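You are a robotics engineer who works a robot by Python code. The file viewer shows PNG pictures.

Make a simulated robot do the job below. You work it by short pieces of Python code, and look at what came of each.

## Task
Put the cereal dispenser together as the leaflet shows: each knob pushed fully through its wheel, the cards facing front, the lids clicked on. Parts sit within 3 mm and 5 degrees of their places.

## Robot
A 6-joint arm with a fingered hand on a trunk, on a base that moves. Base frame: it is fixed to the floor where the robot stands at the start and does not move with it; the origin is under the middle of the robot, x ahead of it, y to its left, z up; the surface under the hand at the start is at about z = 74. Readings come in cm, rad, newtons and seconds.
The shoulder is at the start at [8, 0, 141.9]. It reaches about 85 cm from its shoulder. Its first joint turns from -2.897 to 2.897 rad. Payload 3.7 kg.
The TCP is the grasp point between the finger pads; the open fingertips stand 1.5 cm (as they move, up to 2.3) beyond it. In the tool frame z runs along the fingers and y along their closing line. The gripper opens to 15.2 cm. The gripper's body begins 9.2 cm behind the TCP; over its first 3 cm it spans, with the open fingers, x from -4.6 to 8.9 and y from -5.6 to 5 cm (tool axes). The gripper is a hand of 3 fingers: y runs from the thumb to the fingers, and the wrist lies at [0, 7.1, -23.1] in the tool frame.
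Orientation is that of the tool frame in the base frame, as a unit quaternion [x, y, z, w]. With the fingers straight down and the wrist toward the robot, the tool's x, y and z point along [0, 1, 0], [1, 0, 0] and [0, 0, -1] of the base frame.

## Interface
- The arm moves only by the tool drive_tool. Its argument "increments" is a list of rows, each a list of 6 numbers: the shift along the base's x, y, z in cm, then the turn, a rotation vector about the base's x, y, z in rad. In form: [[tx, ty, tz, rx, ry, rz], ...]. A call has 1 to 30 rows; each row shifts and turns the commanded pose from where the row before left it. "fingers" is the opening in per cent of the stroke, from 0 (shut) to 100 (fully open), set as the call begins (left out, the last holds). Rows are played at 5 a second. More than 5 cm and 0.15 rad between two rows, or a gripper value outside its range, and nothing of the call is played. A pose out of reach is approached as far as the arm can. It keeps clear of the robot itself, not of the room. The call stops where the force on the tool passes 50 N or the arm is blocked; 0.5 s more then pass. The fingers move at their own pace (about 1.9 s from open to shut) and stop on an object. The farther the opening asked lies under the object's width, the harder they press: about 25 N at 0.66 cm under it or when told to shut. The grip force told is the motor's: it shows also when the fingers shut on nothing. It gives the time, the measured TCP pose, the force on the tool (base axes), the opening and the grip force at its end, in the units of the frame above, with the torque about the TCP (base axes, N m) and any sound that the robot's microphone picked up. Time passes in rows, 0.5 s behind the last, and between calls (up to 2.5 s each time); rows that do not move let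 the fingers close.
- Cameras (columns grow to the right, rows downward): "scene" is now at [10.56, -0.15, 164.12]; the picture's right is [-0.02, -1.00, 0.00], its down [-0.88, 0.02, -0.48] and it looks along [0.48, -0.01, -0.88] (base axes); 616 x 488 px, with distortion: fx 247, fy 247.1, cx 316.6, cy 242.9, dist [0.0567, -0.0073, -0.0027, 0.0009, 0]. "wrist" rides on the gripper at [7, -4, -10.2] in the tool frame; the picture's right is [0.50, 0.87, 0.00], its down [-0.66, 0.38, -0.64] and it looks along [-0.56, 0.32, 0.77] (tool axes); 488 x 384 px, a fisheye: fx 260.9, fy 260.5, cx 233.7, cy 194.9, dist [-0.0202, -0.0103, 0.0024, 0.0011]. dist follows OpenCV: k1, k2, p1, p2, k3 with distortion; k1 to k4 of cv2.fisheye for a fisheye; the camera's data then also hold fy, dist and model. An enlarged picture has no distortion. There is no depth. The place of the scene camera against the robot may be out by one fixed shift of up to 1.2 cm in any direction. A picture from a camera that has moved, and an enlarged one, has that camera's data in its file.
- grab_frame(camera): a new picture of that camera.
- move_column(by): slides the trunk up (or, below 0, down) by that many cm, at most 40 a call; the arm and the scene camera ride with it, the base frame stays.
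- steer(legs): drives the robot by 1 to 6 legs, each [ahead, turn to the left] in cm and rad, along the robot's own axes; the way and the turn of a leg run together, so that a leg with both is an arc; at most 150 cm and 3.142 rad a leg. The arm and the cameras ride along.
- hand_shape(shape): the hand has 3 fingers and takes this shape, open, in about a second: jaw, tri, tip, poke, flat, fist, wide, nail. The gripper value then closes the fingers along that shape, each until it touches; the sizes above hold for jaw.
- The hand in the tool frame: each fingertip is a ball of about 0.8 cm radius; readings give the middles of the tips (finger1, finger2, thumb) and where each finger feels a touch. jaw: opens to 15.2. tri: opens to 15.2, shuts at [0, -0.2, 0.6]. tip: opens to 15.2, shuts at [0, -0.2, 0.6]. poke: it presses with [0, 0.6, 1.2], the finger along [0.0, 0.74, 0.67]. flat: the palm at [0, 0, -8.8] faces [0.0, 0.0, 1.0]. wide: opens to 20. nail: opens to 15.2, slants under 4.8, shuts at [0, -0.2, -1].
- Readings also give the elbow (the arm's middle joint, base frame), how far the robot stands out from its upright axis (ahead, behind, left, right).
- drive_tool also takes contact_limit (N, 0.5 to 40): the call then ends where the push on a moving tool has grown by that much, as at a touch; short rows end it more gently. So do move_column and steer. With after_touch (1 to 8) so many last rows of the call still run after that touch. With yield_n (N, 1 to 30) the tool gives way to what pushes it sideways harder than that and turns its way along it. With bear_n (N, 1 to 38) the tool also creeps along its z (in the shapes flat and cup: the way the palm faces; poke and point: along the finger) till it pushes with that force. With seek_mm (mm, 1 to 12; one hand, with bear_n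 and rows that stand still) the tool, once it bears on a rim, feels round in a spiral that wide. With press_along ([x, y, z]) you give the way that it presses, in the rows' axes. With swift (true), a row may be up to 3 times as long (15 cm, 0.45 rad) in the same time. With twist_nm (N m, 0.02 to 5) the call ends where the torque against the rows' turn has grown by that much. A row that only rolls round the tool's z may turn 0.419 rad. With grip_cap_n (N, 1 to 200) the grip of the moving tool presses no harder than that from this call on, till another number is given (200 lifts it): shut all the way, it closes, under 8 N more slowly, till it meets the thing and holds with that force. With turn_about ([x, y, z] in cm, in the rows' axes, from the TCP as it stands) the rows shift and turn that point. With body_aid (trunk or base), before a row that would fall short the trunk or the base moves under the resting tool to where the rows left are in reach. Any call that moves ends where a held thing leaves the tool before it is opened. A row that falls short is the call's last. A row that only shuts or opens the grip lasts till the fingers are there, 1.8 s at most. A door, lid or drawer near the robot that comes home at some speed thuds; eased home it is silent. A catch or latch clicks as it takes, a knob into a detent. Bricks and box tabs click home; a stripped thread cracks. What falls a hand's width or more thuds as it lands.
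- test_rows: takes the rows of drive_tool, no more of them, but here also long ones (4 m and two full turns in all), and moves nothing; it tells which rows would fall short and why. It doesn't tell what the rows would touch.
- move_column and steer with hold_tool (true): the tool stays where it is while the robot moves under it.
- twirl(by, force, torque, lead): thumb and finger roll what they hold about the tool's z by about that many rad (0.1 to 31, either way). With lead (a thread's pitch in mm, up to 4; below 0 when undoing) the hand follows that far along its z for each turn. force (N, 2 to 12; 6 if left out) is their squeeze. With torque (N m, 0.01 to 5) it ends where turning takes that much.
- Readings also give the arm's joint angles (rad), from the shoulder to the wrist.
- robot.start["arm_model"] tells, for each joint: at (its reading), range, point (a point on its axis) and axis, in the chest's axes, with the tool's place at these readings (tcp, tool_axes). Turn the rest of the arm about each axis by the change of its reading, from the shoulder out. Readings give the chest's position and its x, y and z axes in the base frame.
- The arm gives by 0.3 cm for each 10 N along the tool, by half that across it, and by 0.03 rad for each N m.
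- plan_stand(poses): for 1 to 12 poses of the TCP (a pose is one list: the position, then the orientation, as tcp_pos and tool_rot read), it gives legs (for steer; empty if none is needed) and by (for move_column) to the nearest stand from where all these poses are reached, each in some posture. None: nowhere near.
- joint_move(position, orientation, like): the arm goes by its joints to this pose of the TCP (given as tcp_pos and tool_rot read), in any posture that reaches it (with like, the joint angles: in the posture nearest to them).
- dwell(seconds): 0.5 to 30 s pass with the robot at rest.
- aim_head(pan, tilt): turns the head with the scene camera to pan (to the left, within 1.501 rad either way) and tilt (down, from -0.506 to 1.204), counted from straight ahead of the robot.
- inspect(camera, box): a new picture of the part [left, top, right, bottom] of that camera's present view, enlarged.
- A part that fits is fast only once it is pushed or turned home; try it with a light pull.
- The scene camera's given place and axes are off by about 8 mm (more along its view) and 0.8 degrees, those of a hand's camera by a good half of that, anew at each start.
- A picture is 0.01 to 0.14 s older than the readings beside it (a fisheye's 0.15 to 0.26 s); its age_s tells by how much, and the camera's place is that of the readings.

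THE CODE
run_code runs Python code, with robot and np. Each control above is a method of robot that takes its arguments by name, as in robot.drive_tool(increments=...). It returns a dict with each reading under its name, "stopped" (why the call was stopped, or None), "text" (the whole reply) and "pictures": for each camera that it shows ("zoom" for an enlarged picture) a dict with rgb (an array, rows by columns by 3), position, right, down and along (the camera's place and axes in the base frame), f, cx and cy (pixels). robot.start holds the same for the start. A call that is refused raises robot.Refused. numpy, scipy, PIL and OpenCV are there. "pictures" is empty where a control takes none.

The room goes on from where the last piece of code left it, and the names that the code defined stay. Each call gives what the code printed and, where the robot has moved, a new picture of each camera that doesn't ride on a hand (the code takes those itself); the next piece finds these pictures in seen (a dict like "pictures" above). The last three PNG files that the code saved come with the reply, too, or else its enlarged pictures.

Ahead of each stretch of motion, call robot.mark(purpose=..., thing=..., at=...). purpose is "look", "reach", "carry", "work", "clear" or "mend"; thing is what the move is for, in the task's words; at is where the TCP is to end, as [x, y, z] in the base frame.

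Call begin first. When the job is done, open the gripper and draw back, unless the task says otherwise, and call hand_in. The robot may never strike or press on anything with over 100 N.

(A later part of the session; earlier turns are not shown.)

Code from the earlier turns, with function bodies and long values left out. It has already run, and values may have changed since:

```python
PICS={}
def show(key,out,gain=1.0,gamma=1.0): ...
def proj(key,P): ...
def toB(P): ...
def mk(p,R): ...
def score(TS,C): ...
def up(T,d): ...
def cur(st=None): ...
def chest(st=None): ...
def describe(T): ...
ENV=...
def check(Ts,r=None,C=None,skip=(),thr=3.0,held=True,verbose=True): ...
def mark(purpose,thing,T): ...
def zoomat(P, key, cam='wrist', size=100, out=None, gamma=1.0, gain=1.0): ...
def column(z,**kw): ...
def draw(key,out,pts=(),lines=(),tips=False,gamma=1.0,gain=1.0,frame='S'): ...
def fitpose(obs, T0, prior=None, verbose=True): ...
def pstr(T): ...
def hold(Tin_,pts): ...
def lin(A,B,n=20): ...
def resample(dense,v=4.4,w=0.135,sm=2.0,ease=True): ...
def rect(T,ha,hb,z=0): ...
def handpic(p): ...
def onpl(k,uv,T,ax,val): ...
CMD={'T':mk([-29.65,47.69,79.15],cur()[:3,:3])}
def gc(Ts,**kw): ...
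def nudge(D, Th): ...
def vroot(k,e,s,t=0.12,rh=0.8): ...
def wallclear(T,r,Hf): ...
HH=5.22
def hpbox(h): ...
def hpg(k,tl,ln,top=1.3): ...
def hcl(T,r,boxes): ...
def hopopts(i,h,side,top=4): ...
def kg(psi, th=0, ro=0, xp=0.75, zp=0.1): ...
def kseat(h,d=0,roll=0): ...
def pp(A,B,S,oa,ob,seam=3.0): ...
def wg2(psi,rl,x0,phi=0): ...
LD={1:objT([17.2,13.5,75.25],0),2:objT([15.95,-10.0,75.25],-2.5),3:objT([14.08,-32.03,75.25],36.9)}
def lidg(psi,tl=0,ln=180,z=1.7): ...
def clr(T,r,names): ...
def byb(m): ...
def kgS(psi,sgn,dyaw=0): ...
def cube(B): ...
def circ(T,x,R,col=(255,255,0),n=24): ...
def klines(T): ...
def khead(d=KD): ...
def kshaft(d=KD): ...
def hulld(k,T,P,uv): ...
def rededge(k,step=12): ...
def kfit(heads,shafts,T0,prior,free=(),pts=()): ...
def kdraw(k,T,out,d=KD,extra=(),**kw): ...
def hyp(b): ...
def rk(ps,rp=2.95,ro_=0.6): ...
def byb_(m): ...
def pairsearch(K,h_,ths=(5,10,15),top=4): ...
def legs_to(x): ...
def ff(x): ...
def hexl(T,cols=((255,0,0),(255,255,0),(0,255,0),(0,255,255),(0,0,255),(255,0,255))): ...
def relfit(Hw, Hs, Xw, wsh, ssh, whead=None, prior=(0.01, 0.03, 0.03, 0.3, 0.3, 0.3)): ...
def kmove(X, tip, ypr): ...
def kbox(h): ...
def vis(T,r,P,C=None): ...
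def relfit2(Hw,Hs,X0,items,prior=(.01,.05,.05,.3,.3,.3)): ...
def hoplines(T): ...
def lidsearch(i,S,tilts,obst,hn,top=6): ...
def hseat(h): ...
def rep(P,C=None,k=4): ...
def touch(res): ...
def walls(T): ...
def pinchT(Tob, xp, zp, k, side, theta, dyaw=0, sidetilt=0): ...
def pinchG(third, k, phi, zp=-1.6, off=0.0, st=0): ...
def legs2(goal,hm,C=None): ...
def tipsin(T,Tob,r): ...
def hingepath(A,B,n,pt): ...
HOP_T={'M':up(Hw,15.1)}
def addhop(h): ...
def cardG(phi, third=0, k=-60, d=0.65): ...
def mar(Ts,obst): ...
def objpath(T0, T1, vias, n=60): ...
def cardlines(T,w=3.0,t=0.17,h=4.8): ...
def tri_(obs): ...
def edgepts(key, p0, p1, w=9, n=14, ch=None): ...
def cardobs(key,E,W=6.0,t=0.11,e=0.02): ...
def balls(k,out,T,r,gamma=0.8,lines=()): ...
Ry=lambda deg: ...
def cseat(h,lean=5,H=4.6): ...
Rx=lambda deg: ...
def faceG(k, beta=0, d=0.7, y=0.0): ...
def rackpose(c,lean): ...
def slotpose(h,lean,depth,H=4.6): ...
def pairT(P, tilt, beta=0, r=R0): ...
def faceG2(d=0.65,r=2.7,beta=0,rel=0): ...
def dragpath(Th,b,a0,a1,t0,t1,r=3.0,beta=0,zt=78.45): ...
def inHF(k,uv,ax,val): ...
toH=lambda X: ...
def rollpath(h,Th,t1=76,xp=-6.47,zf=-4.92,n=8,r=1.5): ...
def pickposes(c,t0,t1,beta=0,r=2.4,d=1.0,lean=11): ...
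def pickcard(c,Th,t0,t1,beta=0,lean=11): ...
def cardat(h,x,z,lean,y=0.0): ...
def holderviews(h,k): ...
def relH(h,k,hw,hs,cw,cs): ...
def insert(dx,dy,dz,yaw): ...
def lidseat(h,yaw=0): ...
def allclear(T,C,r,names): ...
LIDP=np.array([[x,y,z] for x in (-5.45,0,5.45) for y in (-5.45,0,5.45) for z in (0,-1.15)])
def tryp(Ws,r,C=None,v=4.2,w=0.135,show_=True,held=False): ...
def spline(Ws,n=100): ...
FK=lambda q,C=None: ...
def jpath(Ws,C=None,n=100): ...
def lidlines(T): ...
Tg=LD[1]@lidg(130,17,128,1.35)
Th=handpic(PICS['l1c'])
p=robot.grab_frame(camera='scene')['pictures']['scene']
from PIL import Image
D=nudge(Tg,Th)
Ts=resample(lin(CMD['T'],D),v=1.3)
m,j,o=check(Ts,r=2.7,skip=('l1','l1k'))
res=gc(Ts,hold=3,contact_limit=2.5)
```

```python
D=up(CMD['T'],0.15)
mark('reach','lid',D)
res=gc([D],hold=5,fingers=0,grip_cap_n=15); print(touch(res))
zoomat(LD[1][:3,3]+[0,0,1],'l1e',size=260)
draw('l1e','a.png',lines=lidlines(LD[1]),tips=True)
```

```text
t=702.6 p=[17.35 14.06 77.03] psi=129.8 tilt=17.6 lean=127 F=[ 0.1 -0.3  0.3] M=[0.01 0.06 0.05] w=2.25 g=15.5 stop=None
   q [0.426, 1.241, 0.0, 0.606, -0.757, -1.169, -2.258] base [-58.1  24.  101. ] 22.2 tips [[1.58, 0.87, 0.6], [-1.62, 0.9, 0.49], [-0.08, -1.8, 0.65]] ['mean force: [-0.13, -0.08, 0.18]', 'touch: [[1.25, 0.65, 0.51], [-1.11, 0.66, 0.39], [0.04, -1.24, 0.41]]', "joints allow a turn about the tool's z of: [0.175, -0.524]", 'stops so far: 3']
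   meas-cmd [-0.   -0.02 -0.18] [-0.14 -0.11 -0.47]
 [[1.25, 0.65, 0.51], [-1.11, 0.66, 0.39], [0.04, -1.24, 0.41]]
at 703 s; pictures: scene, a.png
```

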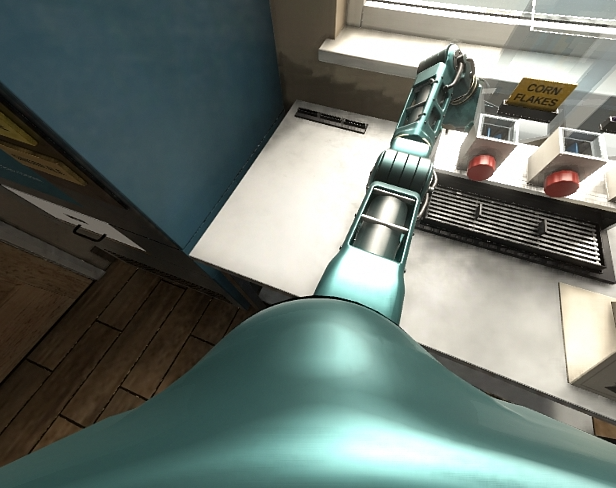

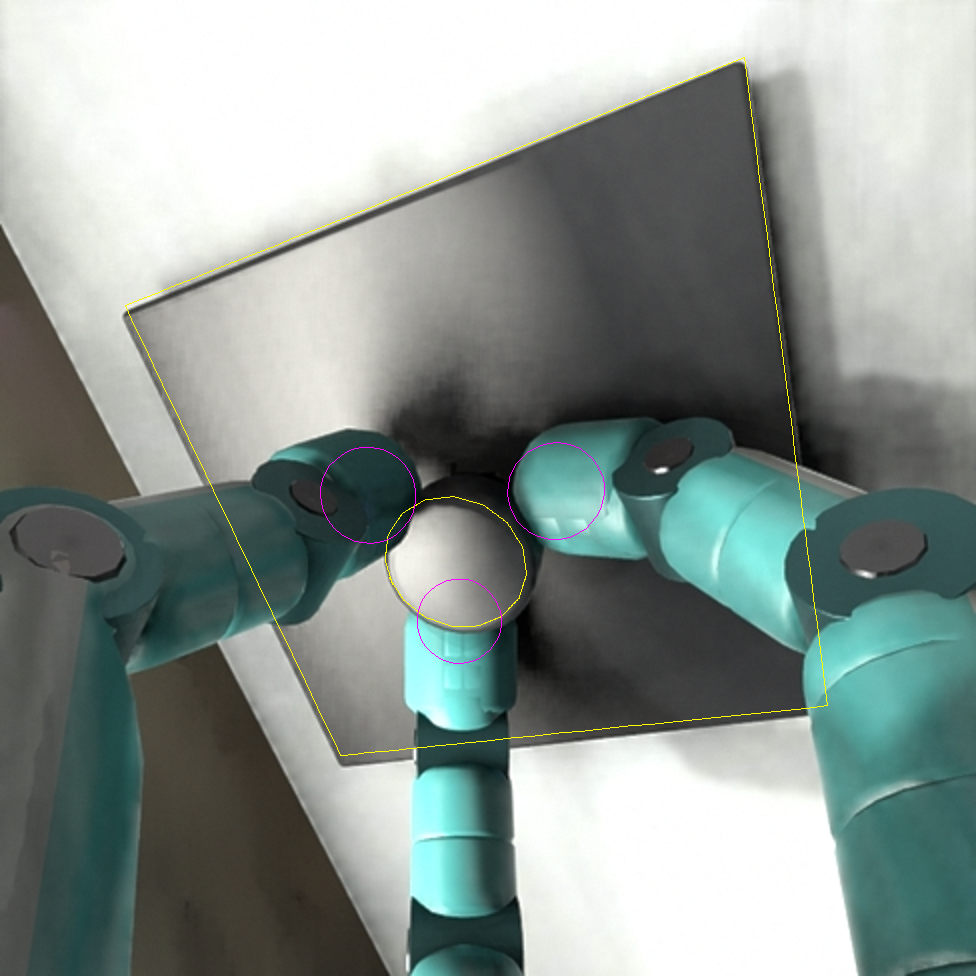

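```python
h=5.45
def lidcorn(k,T):
    return {(sx,sy):proj(k,toB((T@[sx*h,sy*h,0,1])[:3])).round(0) for sx in (-1,1) for sy in (-1,1)}
print(lidcorn('l1e',LD[1]))
print(LIDP.round(1))
print({k:(np.round(v[0],1) if isinstance(v,(tuple,list)) else v) for k,v in ENV.items()})
```

```text
{(-1, -1): array([744.,  57.]), (-1, 1): array([828., 706.]), (1, -1): array([125., 306.]), (1, 1): array([341., 756.])}
[[-5.4 -5.4  0. ]
 [-5.4 -5.4 -1.2]
 [-5.4  0.   0. ]
 [-5.4  0.  -1.2]
 [-5.4  5.4  0. ]
 [-5.4  5.4 -1.2]
 [ 0.  -5.4  0. ]
 [ 0.  -5.4 -1.2]
 [ 0.   0.   0. ]
 [ 0.   0.  -1.2]
 [ 0.   5.4  0. ]
 [ 0.   5.4 -1.2]
 [ 5.4 -5.4  0. ]
 [ 5.4 -5.4 -1.2]
 [ 5.4  0.   0. ]
 [ 5.4  0.  -1.2]
 [ 5.4  5.4  0. ]
 [ 5.4  5.4 -1.2]]
{'table': array([-5.4,  3.3, 72.5]), 'base': array([-1.8, -0.5, 74.7]), 'top': array([ 1.3, -0.4, 86.7]), 'back': array([ 5.3, -0.4, 80.2]), 'fridge': array([ -0.5, 106. , 100. ]), 'sill': array([ 36.4, -31. ,  86.2]), 'wall': array([ 39.5,  10. , 100. ]), 'leaflet': array([-25.8, -32.6,  87.4]), 'leaffoot': array([-23.7, -32. ,  74.3]), 'cards': array([19.1, 49.8, 74.3]), 'l1': array([17.2, 13.5, 74.7]), 'l2': array([ 15.4, -10.7,  74.7]), 'l3': array([ 14.1, -32. ,  74.7]), 'prop': array([-21. , -20. ,  83.9]), 'trayF': array([-9.8, -0.4, 76.2]), 'trayB': array([ 1. , -0.4, 76.2]), 'trayL': array([-4.4, 16.5, 76.2]), 'trayR': array([ -4.4, -17.2,  76.2]), 'tabL': array([-4.4,  5.8, 77.7]), 'tabR': array([-4.4, -6.7, 77.7]), 'grille': array([-4.4, -0.4, 76.2]), 'HM': array([-0.3, -0.3, 90.7]), 'HL': array([-0.3, 12. , 90.7]), 'l1k': array([17.2, 13.5, 76.4]), 'l2k': array([ 15.4, -10.7,  76.4]), 'l3k': array([ 14.1, -32. ,  76.4]), 'HR': array([ -0.3, -12.9,  90.7]), 'cord': array([ 30. , -97.5, 149. ]), 'wall2': array([  38., -169.,  100.]), 'chair':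 array([ -35. , -152.5,   47.5]), 'prop2': array([-21. , -45.2,  83.9]), 'KR': array([ -5.5, -12.9,  90.2]), 'KM': array([-5.5, -0.5, 90.2]), 'KL': array([-5.5, 12. , 90.2]), 'TM': array([ -0.3,  -0.4, 103.6]), 'CM': array([ -6. ,  -0.4, 101.3]), 'TR': array([ -0.3, -12.9, 103.6]), 'CR': array([ -6.1, -12.8, 101.3]), 'TL': array([ -0.3,  12. , 103.6]), 'CL': array([ -6.1,  12. , 101.3]), 'cardL': array([ -6.4,  12.1, 103.4]), 'cardR': array([ -6.4, -12.8, 103.4]), 'cardM': array([ -6.4,  -0.4, 103.4])}
at 703 s; pictures: none, as the robot has not moved
```

```python
k='l1e'; Th=handpic(PICS[k])
obs=[(k,np.array([746,62.]),[-h,-h,0]),(k,np.array([124,318.]),[h,-h,0]),(k,np.array([342,766.]),[h,h,0]),
     (k,np.array([700,724.]),[[h,h,0],[-h,h,0]]),(k,np.array([794,400.]),[[-h,-h,0],[-h,h,0]])]
T1=fitpose(obs,LD[1],prior=[.02,.02,1,3,3,.1])
Tin1=np.linalg.inv(Th)@T1
print(Tin1.round(3))
hold(Tin1,LIDP)
for n in ('l1','l1k'): ENV.pop(n,None)
C0=chest(); T0=cur()
Cs=[up(C0,z) for z in np.linspace(0,40,21)]; Ts=[up(T0,z) for z in np.linspace(0,40,21)]
check(Ts,r=1.85,C=Cs)
G1=np.linalg.inv(Tin1)
for z in (137,139,141):
    C=up(C0,z-C0[2,3])
    for dz in (0,2,4,6):
        T=up(lidseat('L',0)@G1,dz); s=score(T,C); print(z,dz,describe(T),round(s[0],2),s[1].round(2), allclear(T,C,1.85,['TL','TM','cardL','leaflet']))
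```

```text
fit p=[17.31 13.91 75.41] yaw=0.54 pitch=-1.01 roll=0.09 res [0.4, 1.7, 2.6, 0.4, 1.5] sd deg [0.43 0.55 0.16] cm [0.02 0.02 0.04]
[[-0.775 -0.632  0.028 -0.023]
 [-0.611  0.737 -0.289  0.592]
 [ 0.162 -0.241 -0.957  1.745]
 [ 0.     0.     0.     1.   ]]
n=21 min margin 0.10 at 5 q=[ 0.424  1.236  0.     0.61  -0.759 -1.168 -2.254] maxjump 0.00 end q=[ 0.424  1.236  0.     0.61  -0.759 -1.168 -2.254] clear: {'table': (1.28, 'fing1', 0), 'table*': (-0.16, 'held', 0), 'top': (2.66, 'cam', 0), 'back': (2.71, 'fing0', 0), 'TL': (2.77, 'wrist', 2)}
137 0 p=[ -0.28  11.94 111.65] psi=128.8 tilt=16.9 lean=123 0.28 [ 0.49  0.68  0.    1.82 -0.66 -1.67 -2.72] (0.55, 'TL', 'fing1')
137 2 p=[ -0.28  11.94 113.65] psi=128.8 tilt=16.9 lean=123 0.25 [ 0.49  0.73  0.    1.83 -0.66 -1.71 -2.76] (2.55, 'TL', 'fing1')
137 4 p=[ -0.28  11.94 115.65] psi=128.8 tilt=16.9 lean=123 0.22 [ 0.49  0.77  0.    1.83 -0.67 -1.75 -2.79] (4.55, 'TL', 'fing1')
137 6 p=[ -0.28  11.94 117.65] psi=128.8 tilt=16.9 lean=123 0.19 [ 0.49  0.82  0.    1.84 -0.68 -1.79 -2.82] (6.55, 'TL', 'fing1')
139 0 p=[ -0.28  11.94 111.65] psi=128.8 tilt=16.9 lean=123 0.31 [ 0.49  0.64  0.    1.81 -0.66 -1.63 -2.69] (0.55, 'TL', 'fing1')
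139 2 p=[ -0.28  11.94 113.65] psi=128.8 tilt=16.9 lean=123 0.28 [ 0.49  0.68  0.    1.82 -0.66 -1.67 -2.72] (2.55, 'TL', 'fing1')
139 4 p=[ -0.28  11.94 115.65] psi=128.8 tilt=16.9 lean=123 0.25 [ 0.49  0.73  0.    1.83 -0.66 -1.71 -2.76] (4.55, 'TL', 'fing1')
139 6 p=[ -0.28  11.94 117.65] psi=128.8 tilt=16.9 lean=123 0.22 [ 0.49  0.77  0.    1.83 -0.67 -1.75 -2.79] (6.55, 'TL', 'fing1')
141 0 p=[ -0.28  11.94 111.65] psi=128.8 tilt=16.9 lean=123 0.35 [ 0.49  0.6   0.    1.79 -0.66 -1.58 -2.65] (0.55, 'TL', 'fing1')
141 2 p=[ -0.28  11.94 113.65] psi=128.8 tilt=16.9 lean=123 0.31 [ 0.49  0.64  0.    1.81 -0.66 -1.63 -2.69] (2.55, 'TL', 'fing1')
141 4 p=[ -0.28  11.94 115.65] psi=128.8 tilt=16.9 lean=123 0.28 [ 0.49  0.68  0.    1.82 -0.66 -1.67 -2.72] (4.55, 'TL', 'fing1')
141 6 p=[ -0.28  11.94 117.65] psi=128.8 tilt=16.9 lean=123 0.25 [ 0.49  0.73  0.    1.83 -0.66 -1.71 -2.76] (6.55, 'TL', 'fing1')
at 703 s; pictures: none, as the robot has not moved
```

```python
mark('carry','lid',up(cur(),40))
z0=chest()[2,3]
res=column(z0+5); print(touch(res))
CMD['T']=up(CMD['T'],chest()[2,3]-z0)
zoomat((cur()@Tin1)[:3,3]+[0,0,1],'l1f',size=260)
draw('l1f','a.png',lines=lidlines(handpic(PICS['l1f'])@Tin1),tips=True)
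```

```text
t=703.8 p=[17.28 13.92 82.06] psi=129.9 tilt=17.5 lean=127 F=[-0.1 -0.4 -0.9] M=[-0.01 -0.   -0.02] w=2.25 g=15.1 stop=None
   q [0.424, 1.237, 0.0, 0.611, -0.756, -1.171, -2.258] base [-58.   24.  106.1] 22.2 tips [[1.58, 0.87, 0.6], [-1.62, 0.9, 0.49], [-0.08, -1.8, 0.65]] ['touch: [[1.19, 0.74, 0.52], [-1.09, 0.7, 0.33], [0.13, -1.22, 0.46]]', 'stops so far: 3']
 [[1.19, 0.74, 0.52], [-1.09, 0.7, 0.33], [0.13, -1.22, 0.46]]
at 704 s; pictures: scene, a.png
```

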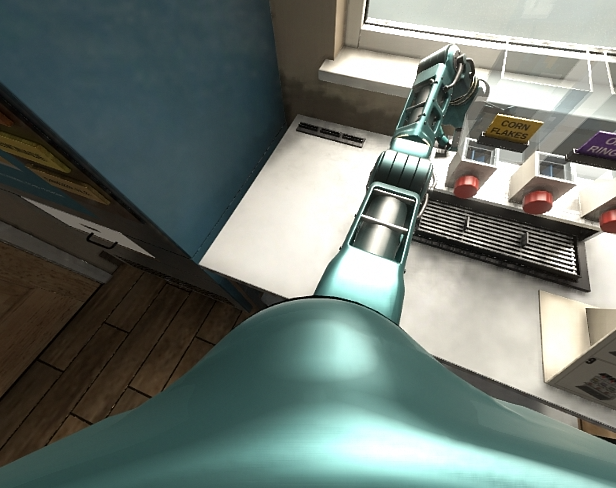

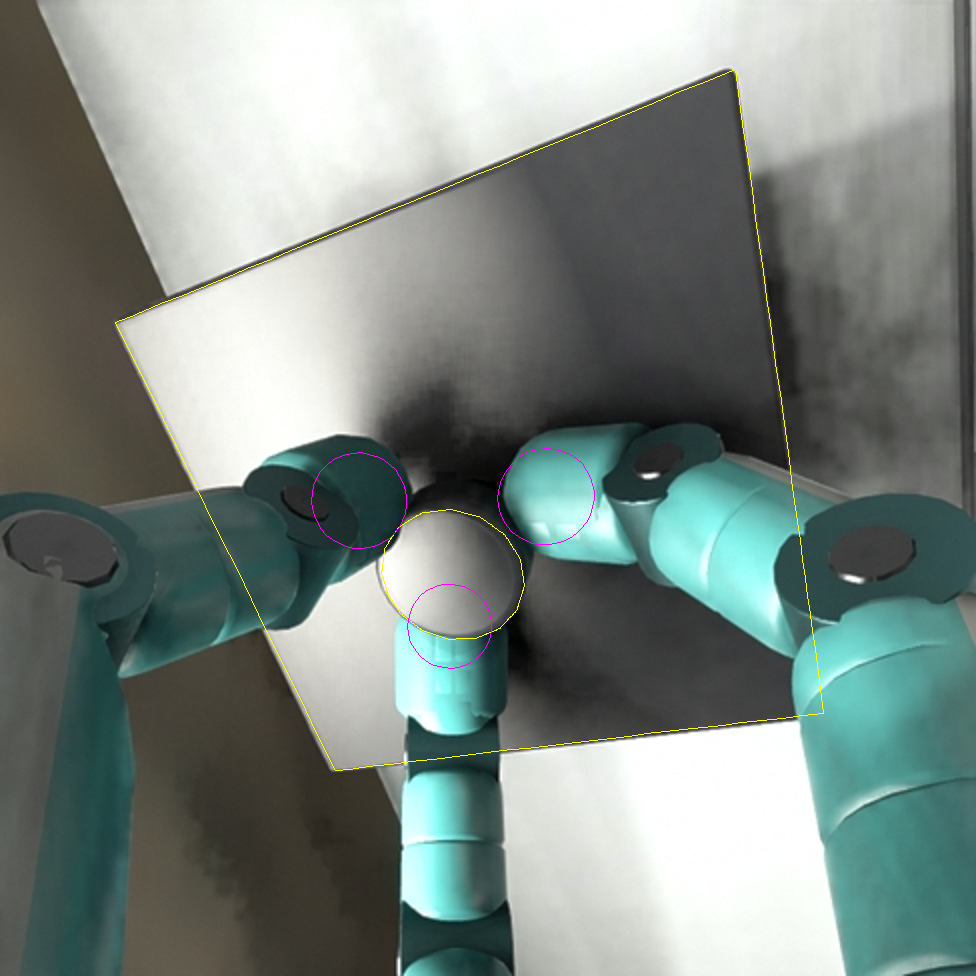

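```python
z0=chest()[2,3]
mark('carry','lid',up(lidseat('L',0)@G1,3))
res=column(141); print(touch(res))
CMD['T']=up(CMD['T'],chest()[2,3]-z0)
D=up(lidseat('L',0)@G1,3.0)
W1=mk([CMD['T'][0,3]-9,13.0,CMD['T'][2,3]-0.3],CMD['T'][:3,:3])
Ts,m,j,o=tryp([CMD['T'],W1,D],1.85,v=3.5,held=True)
zoomat(HOP_T['L'][:3,3]+[7,0,2],'l1s0',cam='scene',size=160,out='a.png')
zoomat((cur()@Tin1)[:3,3]+[0,0,1],'l1g',size=340)
draw('l1g','b.png',lines=lidlines(handpic(PICS['l1g'])@Tin1)+rect(HOP_T['L'],HH,HH),tips=True)
```

```text
t=708.6 p=[ 17.35  14.1  117.01] psi=129.9 tilt=17.5 lean=128 F=[-0.3 -0.7 -1.1] M=[0.01 0.   0.03] w=2.2 g=15.2 stop=None
   q [0.424, 1.241, 0.0, 0.602, -0.757, -1.168, -2.255] base [-58.1  23.9 141. ] 22.2 tips [[1.58, 0.87, 0.6], [-1.62, 0.9, 0.49], [-0.08, -1.8, 0.65]] ['touch: [[1.19, 0.59, 0.49], [-1.08, 0.67, 0.37], [0.08, -1.17, 0.48]]', 'stops so far: 3']
 [[1.19, 0.59, 0.49], [-1.08, 0.67, 0.37], [0.08, -1.17, 0.48]]
n=7 min margin 0.30 at 6 q=[ 0.485  0.662  0.     1.815 -0.659 -1.648 -2.707] maxjump 0.28 end q=[ 0.485  0.662  0.     1.815 -0.659 -1.648 -2.707] clear: {'TL*': (2.25, 'held', 6), 'TM*': (2.79, 'held', 6)}
   p=[ 15.44  13.85 117.2 ] psi=130.3 tilt=17.4 lean=128 0.31 [ 0.43  1.12  0.    0.88 -0.71 -1.28 -2.38]
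   p=[  9.04  13.08 116.96] psi=130.3 tilt=17.4 lean=128 0.44 [ 0.45  0.9   0.    1.37 -0.66 -1.48 -2.57]
   p=[  2.78  12.32 115.59] psi=129.4 tilt=17.1 lean=125 0.33 [ 0.47  0.74  0.    1.69 -0.66 -1.6  -2.67]
   p=[ -0.28  11.94 114.65] psi=128.8 tilt=16.9 lean=123 0.3 [ 0.49  0.66  0.    1.82 -0.66 -1.65 -2.71]
   p=[ -0.28  11.94 114.65] psi=128.8 tilt=16.9 lean=123 0.3 [ 0.49  0.66  0.    1.82 -0.66 -1.65 -2.71]
at 709 s; pictures: scene, a.png, b.png
```

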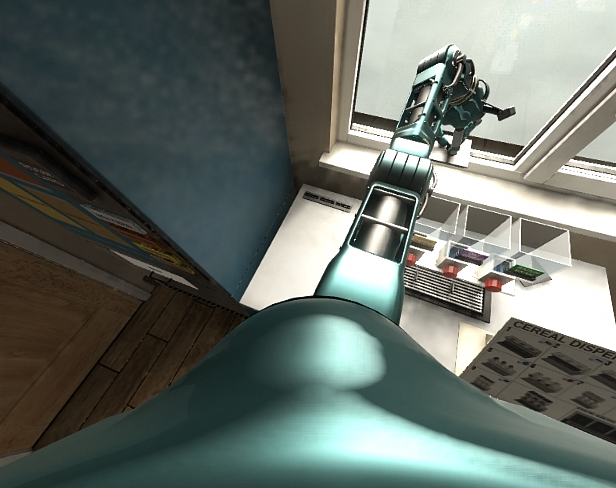

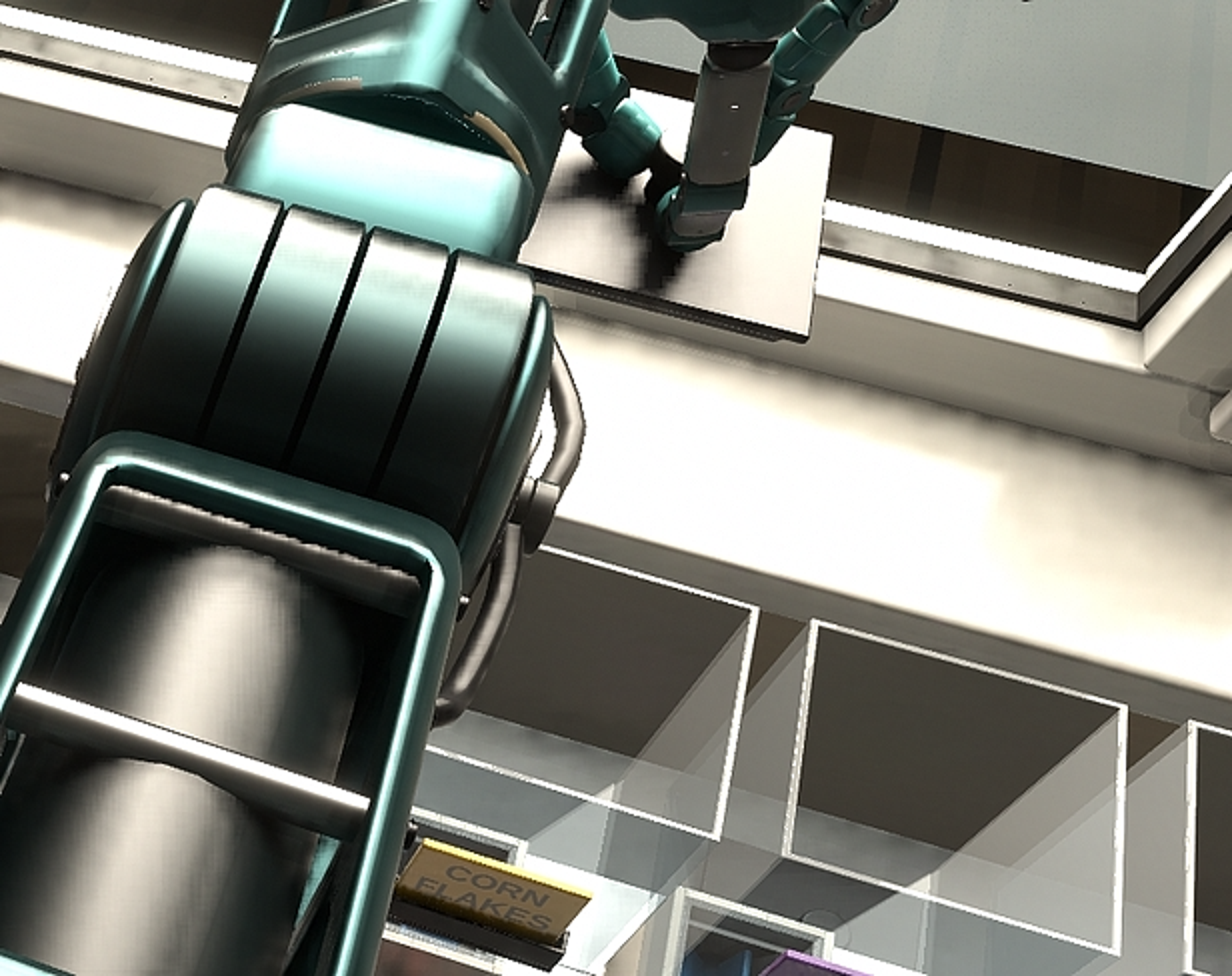

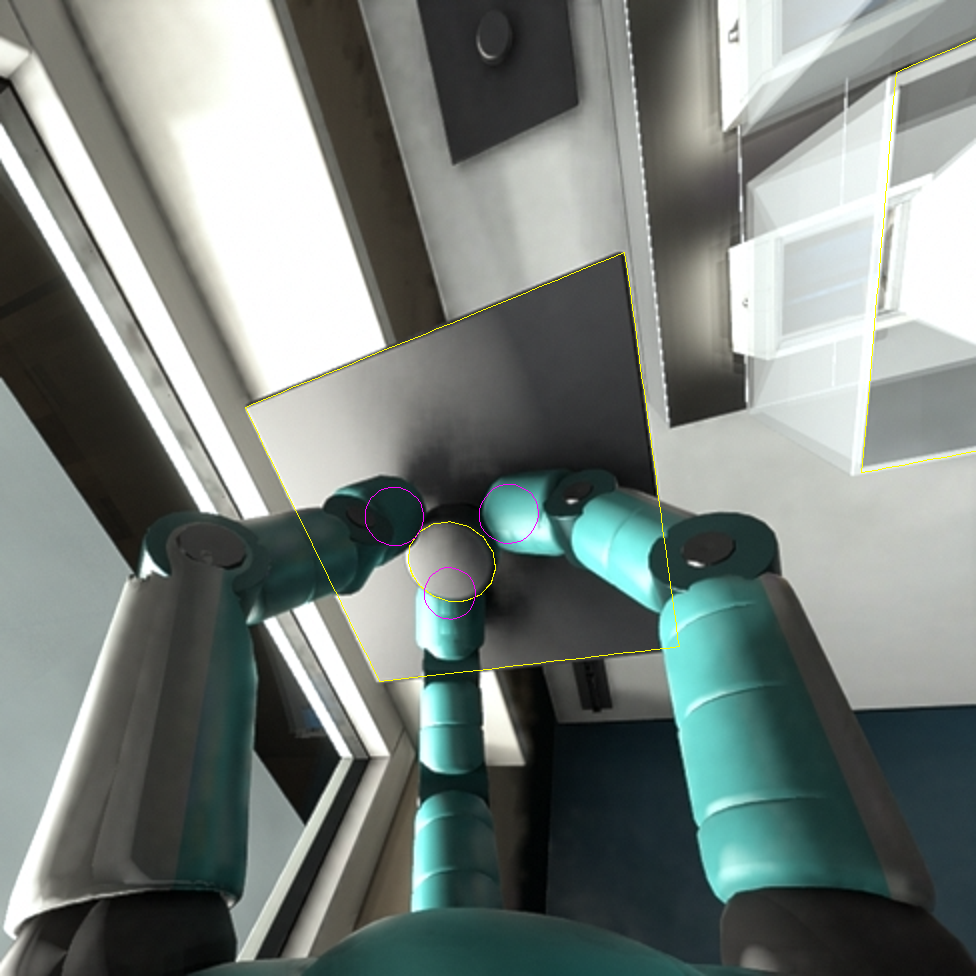

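```python
zoomat(HOP_T['L'][:3,3],'l1h',size=200)
draw('l1h','a.png',lines=rect(HOP_T['L'],HH,HH)+rect(HOP_T['M'],HH,HH))
zoomat(HOP_T['L'][:3,3]+[0,-8,0],'l1s1',cam='scene',size=110)
draw('l1s1','b.png',lines=rect(HOP_T['L'],HH,HH)+rect(HOP_T['M'],HH,HH))
zoomat((cur()@Tin1)[:3,3]+[-2,-1,0],'l1s2',cam='scene',size=60)
draw('l1s2','c.png',lines=lidlines(cur()@Tin1),gamma=0.7)
```

```text
at 709 s; pictures: a.png, b.png, c.png
```

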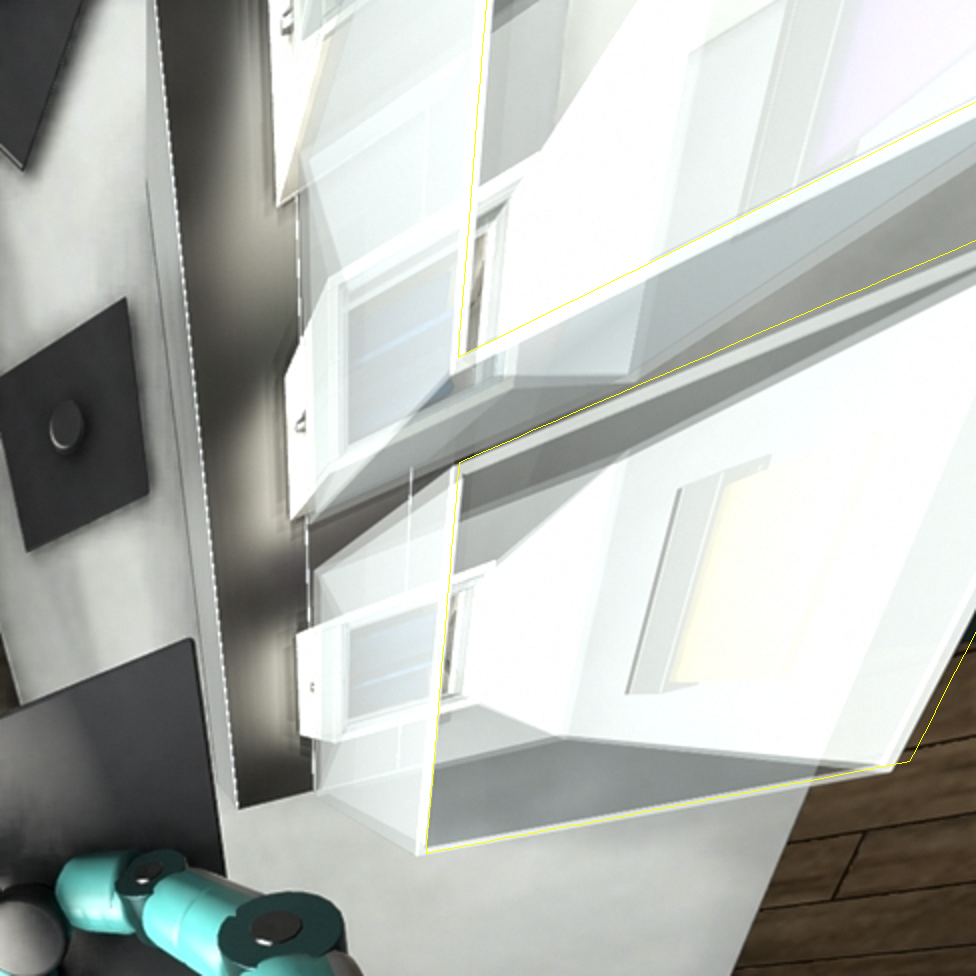

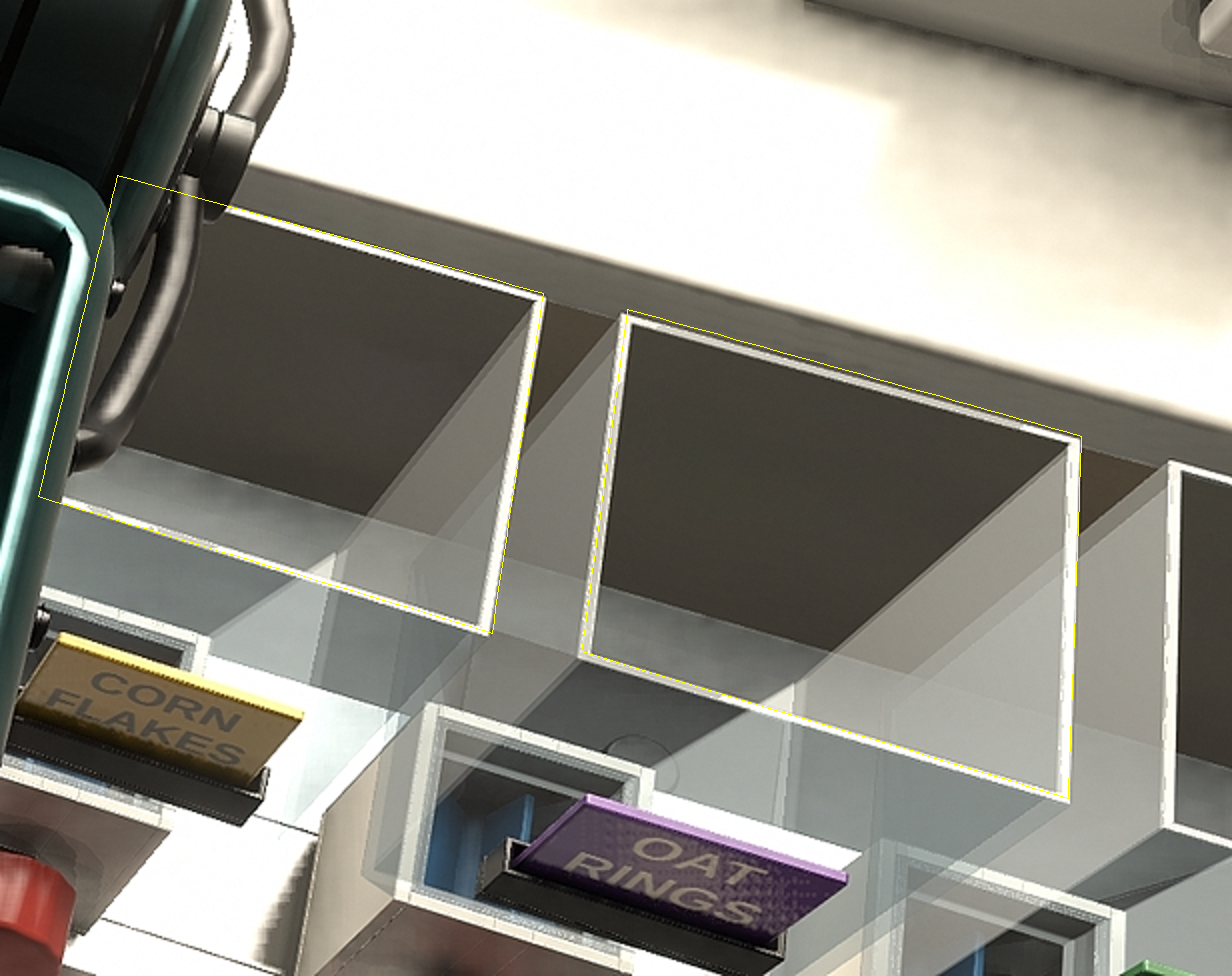

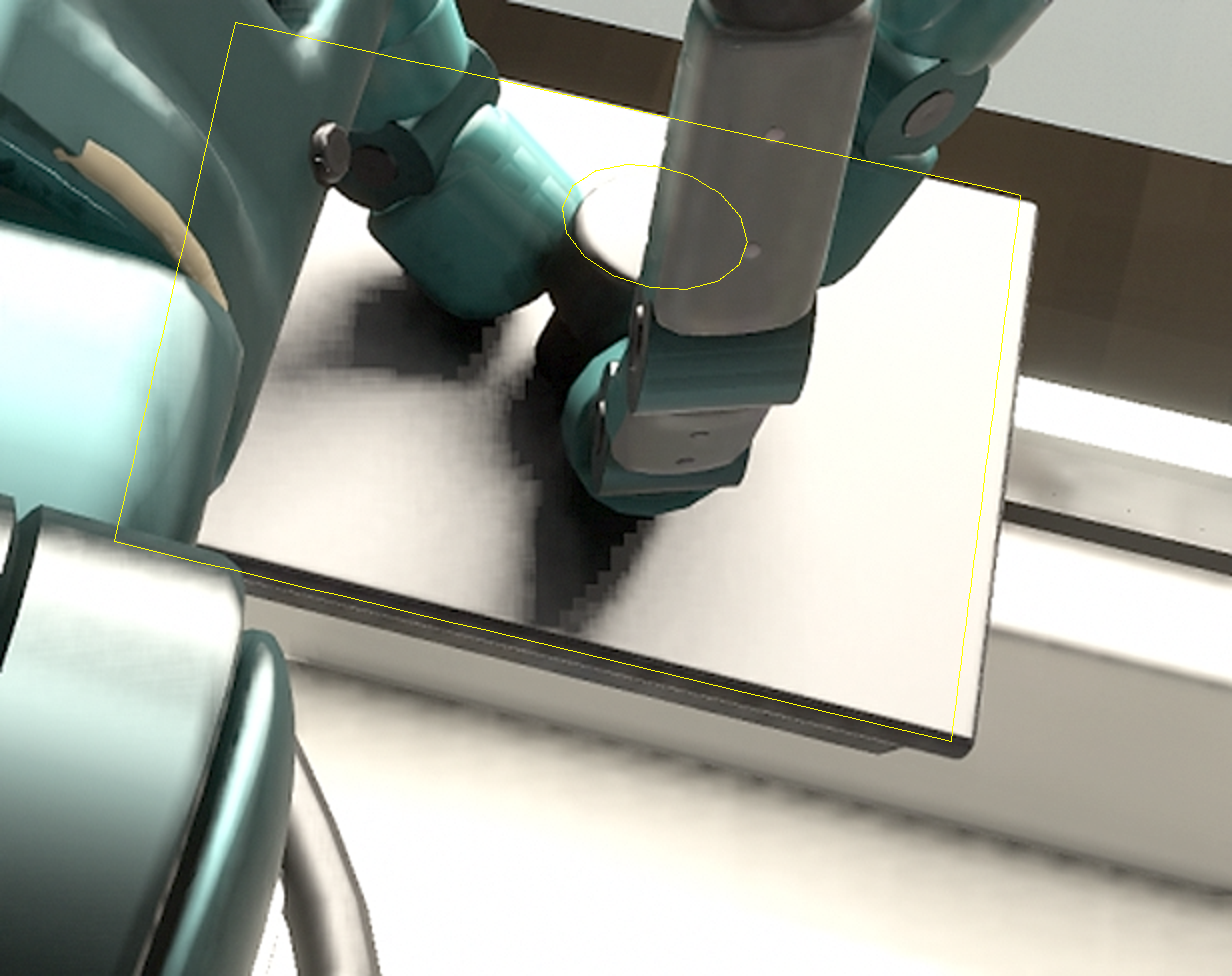

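```python
D=up(lidseat('L',0)@G1,2.4); D[1,3]+=0.15
W1=mk([CMD['T'][0,3]-9,13.0,CMD['T'][2,3]-0.5],CMD['T'][:3,:3])
Ts,m,j,o=tryp([CMD['T'],W1,D],1.85,v=3.3,held=True,show_=False)
assert m>0.05 and j<0.35 and min(v[0] for v in o.values())>1.2
mark('carry','lid',D)
res=gc(Ts,hold=3); print(touch(res))
def lidpics(n,hp,Tin,ws=300,ss=90):
    zoomat(HOP_T[hp][:3,3]+[0,0,1.5],n+'w',size=ws)
    draw(n+'w','a.png',lines=lidlines(handpic(PICS[n+'w'])@Tin)+[(a,b,(255,0,0)) for a,b in [l[:2] for l in rect(HOP_T[hp],HH,HH)]])
    zoomat(HOP_T[hp][:3,3]+[0,0,1],n+'s',cam='scene',size=ss)
    draw(n+'s','b.png',lines=lidlines(cur()@Tin)+[(a,b,(255,0,0)) for a,b in [l[:2] for l in rect(HOP_T[hp],HH,HH)]],gamma=0.8)
lidpics('l1i','L',Tin1)
```

```text
n=8 min margin 0.28 at 0 q=[ 0.43   1.136  0.     0.848 -0.714 -1.263 -2.364] maxjump 0.25 end q=[ 0.482  0.649  0.     1.811 -0.661 -1.637 -2.695] clear: {'TL*': (1.65, 'held', 7), 'TM*': (2.45, 'held', 7), 'TL': (2.95, 'fing1', 7)}
t=711.4 p=[ -0.43  11.91 114.  ] psi=128.9 tilt=16.6 lean=123 F=[-0.8 -1.2 -1.2] M=[-0.01  0.01  0.  ] w=2.19 g=14.7 stop=None
   q [0.487, 0.649, 0.0, 1.813, -0.658, -1.641, -2.7] base [-58.1  23.9 141. ] 22.2 tips [[1.58, 0.87, 0.6], [-1.62, 0.9, 0.49], [-0.08, -1.8, 0.65]] ['mean force: [0.01, 0.08, -0.78]', 'touch: [[1.24, 0.67, 0.52], [-1.04, 0.68, 0.4], [0.11, -1.35, 0.45]]', "joints allow a turn about the tool's z of: [0.873, -0.349]", 'stops so far: 3']
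   meas-cmd [-0.15 -0.18 -0.05] [0.15 0.18 0.03]
 [[1.24, 0.67, 0.52], [-1.04, 0.68, 0.4], [0.11, -1.35, 0.45]]
at 711 s; pictures: scene, a.png, b.png
```

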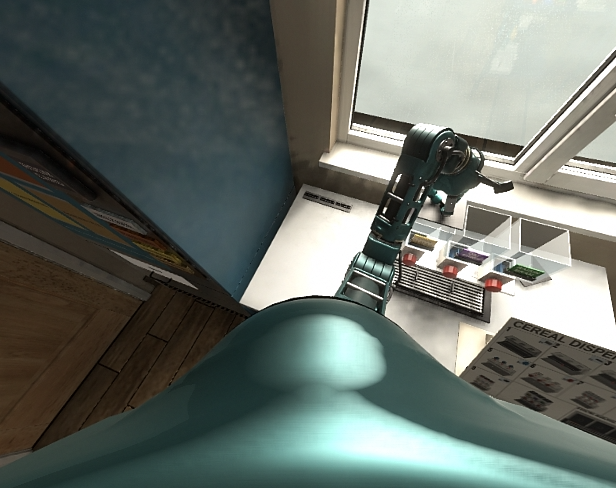

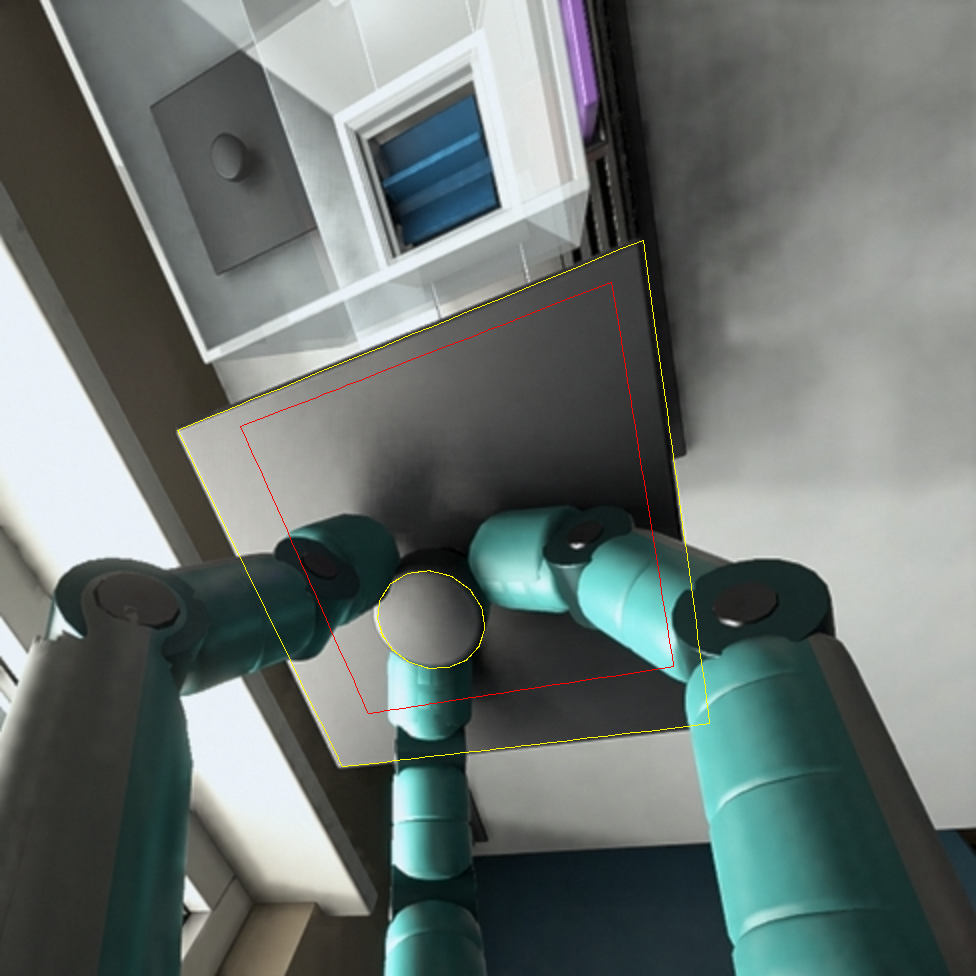

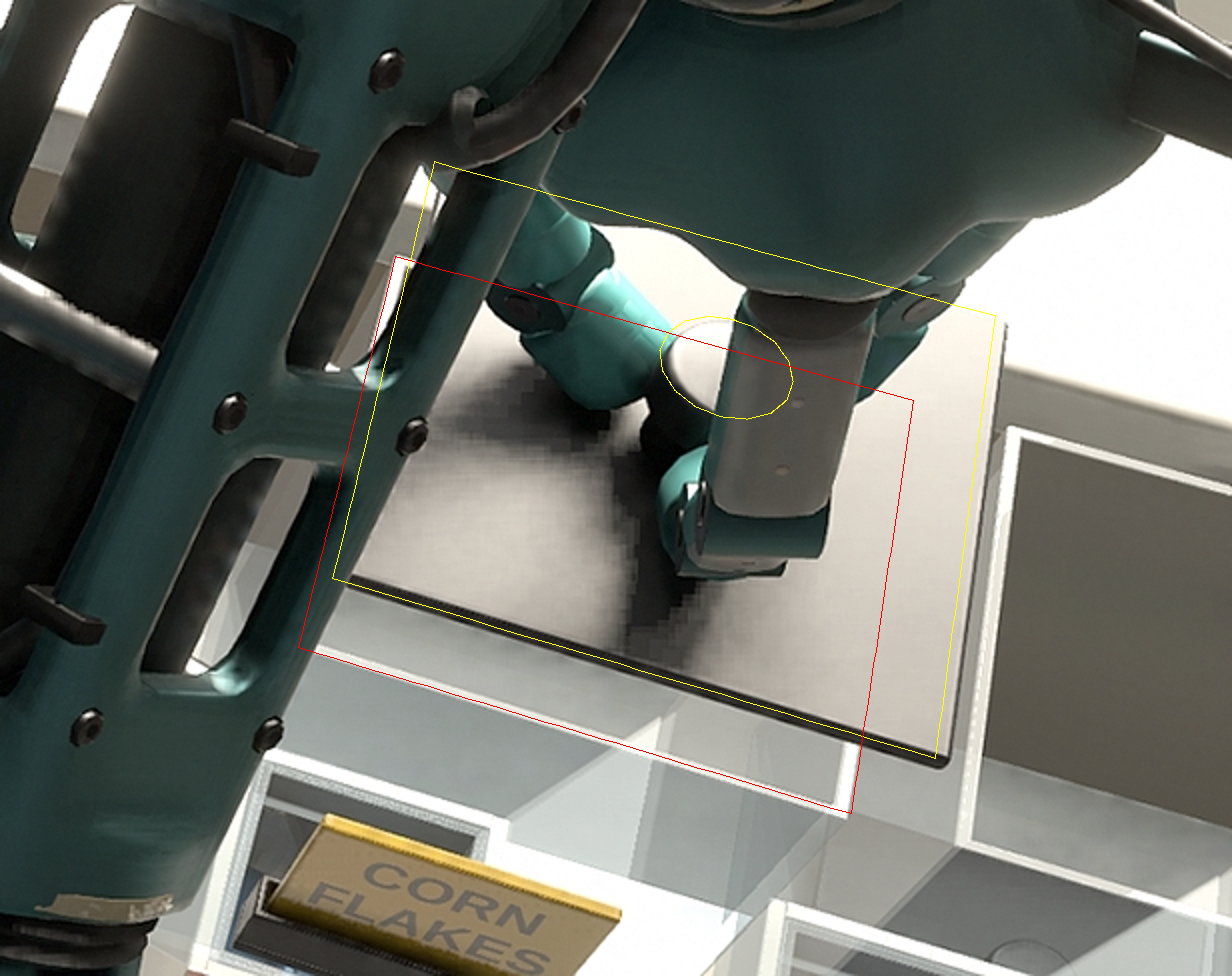

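```python
zoomat(HOP_T['L'][:3,3]+[0,-6.0,1.2],'l1s3',cam='scene',size=56)
draw('l1s3','a.png',gamma=0.9)
zoomat(HOP_T['L'][:3,3]+[0,-6.3,1],'l1w3',size=190)
draw('l1w3','b.png',lines=[(a,b,(255,0,0)) for a,b in [l[:2] for l in rect(HOP_T['M'],HH,HH)]],gamma=1.3)
```

```text
at 711 s; pictures: a.png, b.png
```

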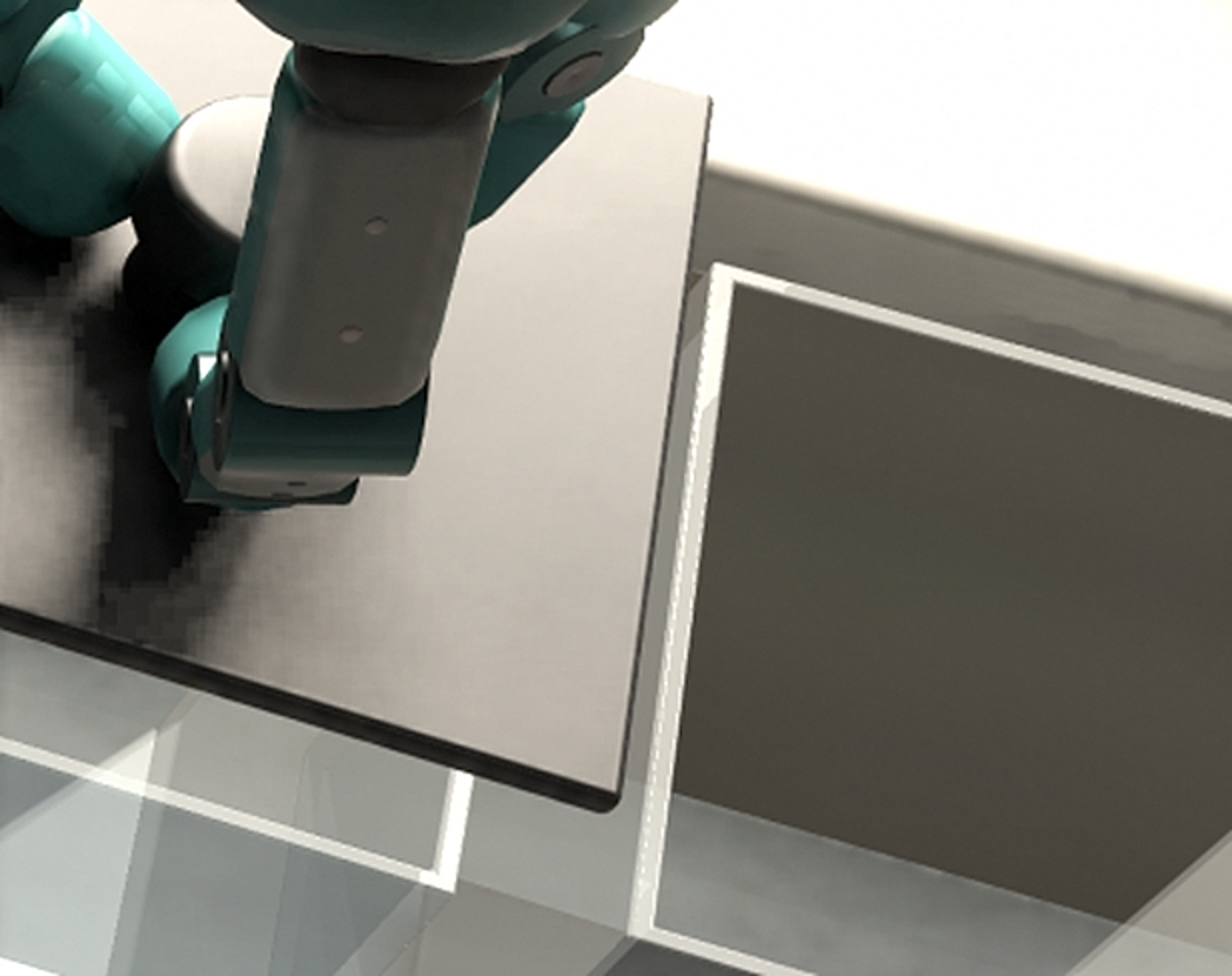

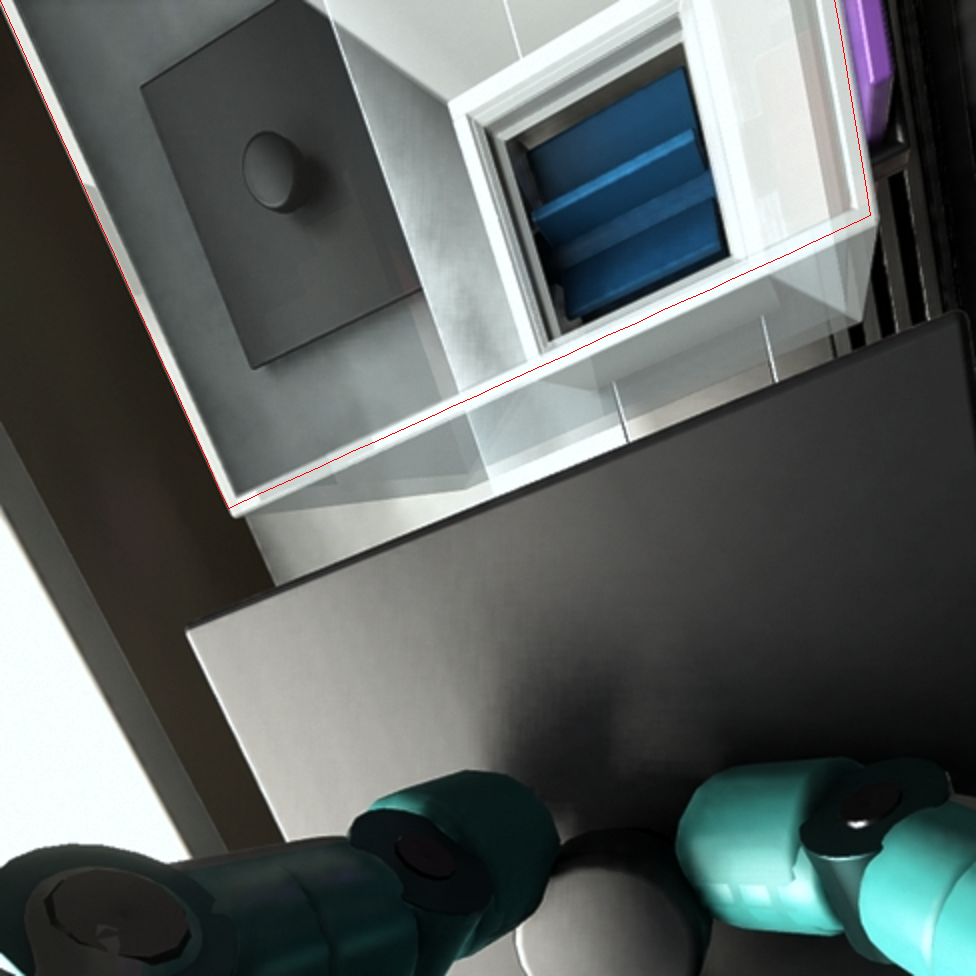

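```python
s,w='l1s3','l1w3'
for n,a,b in [('M rl out',(713,263),(233,519)),('M rl in',(734,281),(238,497)),('M fl out',(630,936),(880,221)),('M fl in',(654,928),(857,208)),('lid rr',(713,97),(184,628)),('lid fr',(621,795),(967,308))]:
    print(n,tri_([(s,a),(w,b)]))
Z=mk([0,0,0],np.eye(3))
for n,k,uv in [('M rl out',s,(713,263)),('M fl out',s,(630,936)),('L fr out',s,(455,892)),('L fr in',s,(435,872)),('L front',s,(0,753)),('L rr','l1s1',(545,297)),('L fr','l1s1',(491,635)),('M rl','l1s1',(624,314)),('M fl','l1s1',(580,657)),('M rr','l1s1',(1081,441)),('M fr','l1s1',(1069,802)),('L rear','l1s1',(230,206)),('L front','l1s1',(62,503))]:
    print(n,onpl(k,uv,Z,2,109.42))
print('lid model',[( (cur()@Tin1)@[x,y,0,1])[:3].round(2) for x,y in ((h,-h),(-h,-h))],[((handpic(PICS[w])@Tin1)@[x,y,0,1])[:3].round(2) for x,y in ((h,-h),(-h,-h))])
print(pstr(cur()@Tin1))
```

```text
M rl out (array([  5.12,   4.8 , 109.18]), [0.07, 0.07])
M rl in (array([  4.81,   4.57, 109.29]), [0.06, 0.06])
M fl out (array([ -5.54,   4.88, 109.31]), [0.04, 0.04])
M fl in (array([ -5.3 ,   4.62, 109.27]), [0.05, 0.05])
lid rr (array([  4.82,   6.25, 112.21]), [0.07, 0.07])
lid fr (array([ -6.04,   6.39, 112.35]), [0.03, 0.03])
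M rl out [  4.83   4.85 109.42]
M fl out [ -5.64   4.89 109.42]
L fr out [ -5.74   6.86 109.42]
L fr in [ -5.54   7.11 109.42]
L front [ -5.65  12.15 109.42]
L rr [  4.72   6.65 109.42]
L fr [ -5.68   6.83 109.42]
M rl [  4.86   4.79 109.42]
M fl [ -5.57   4.87 109.42]
M rr [  4.75  -5.71 109.42]
M fr [ -5.63  -5.61 109.42]
L rear [  4.9   14.33 109.42]
L front [ -5.5   16.69 109.42]
lid model [array([  4.9 ,   6.44, 112.13]), array([ -6.  ,   6.55, 112.16])] [array([  4.85,   6.32, 112.23]), array([ -6.05,   6.43, 112.26])]
p=[ -0.5   11.95 112.16] yaw=-0.57 pitch=0.18 roll=0.15
at 711 s; pictures: none, as the robot has not moved
```

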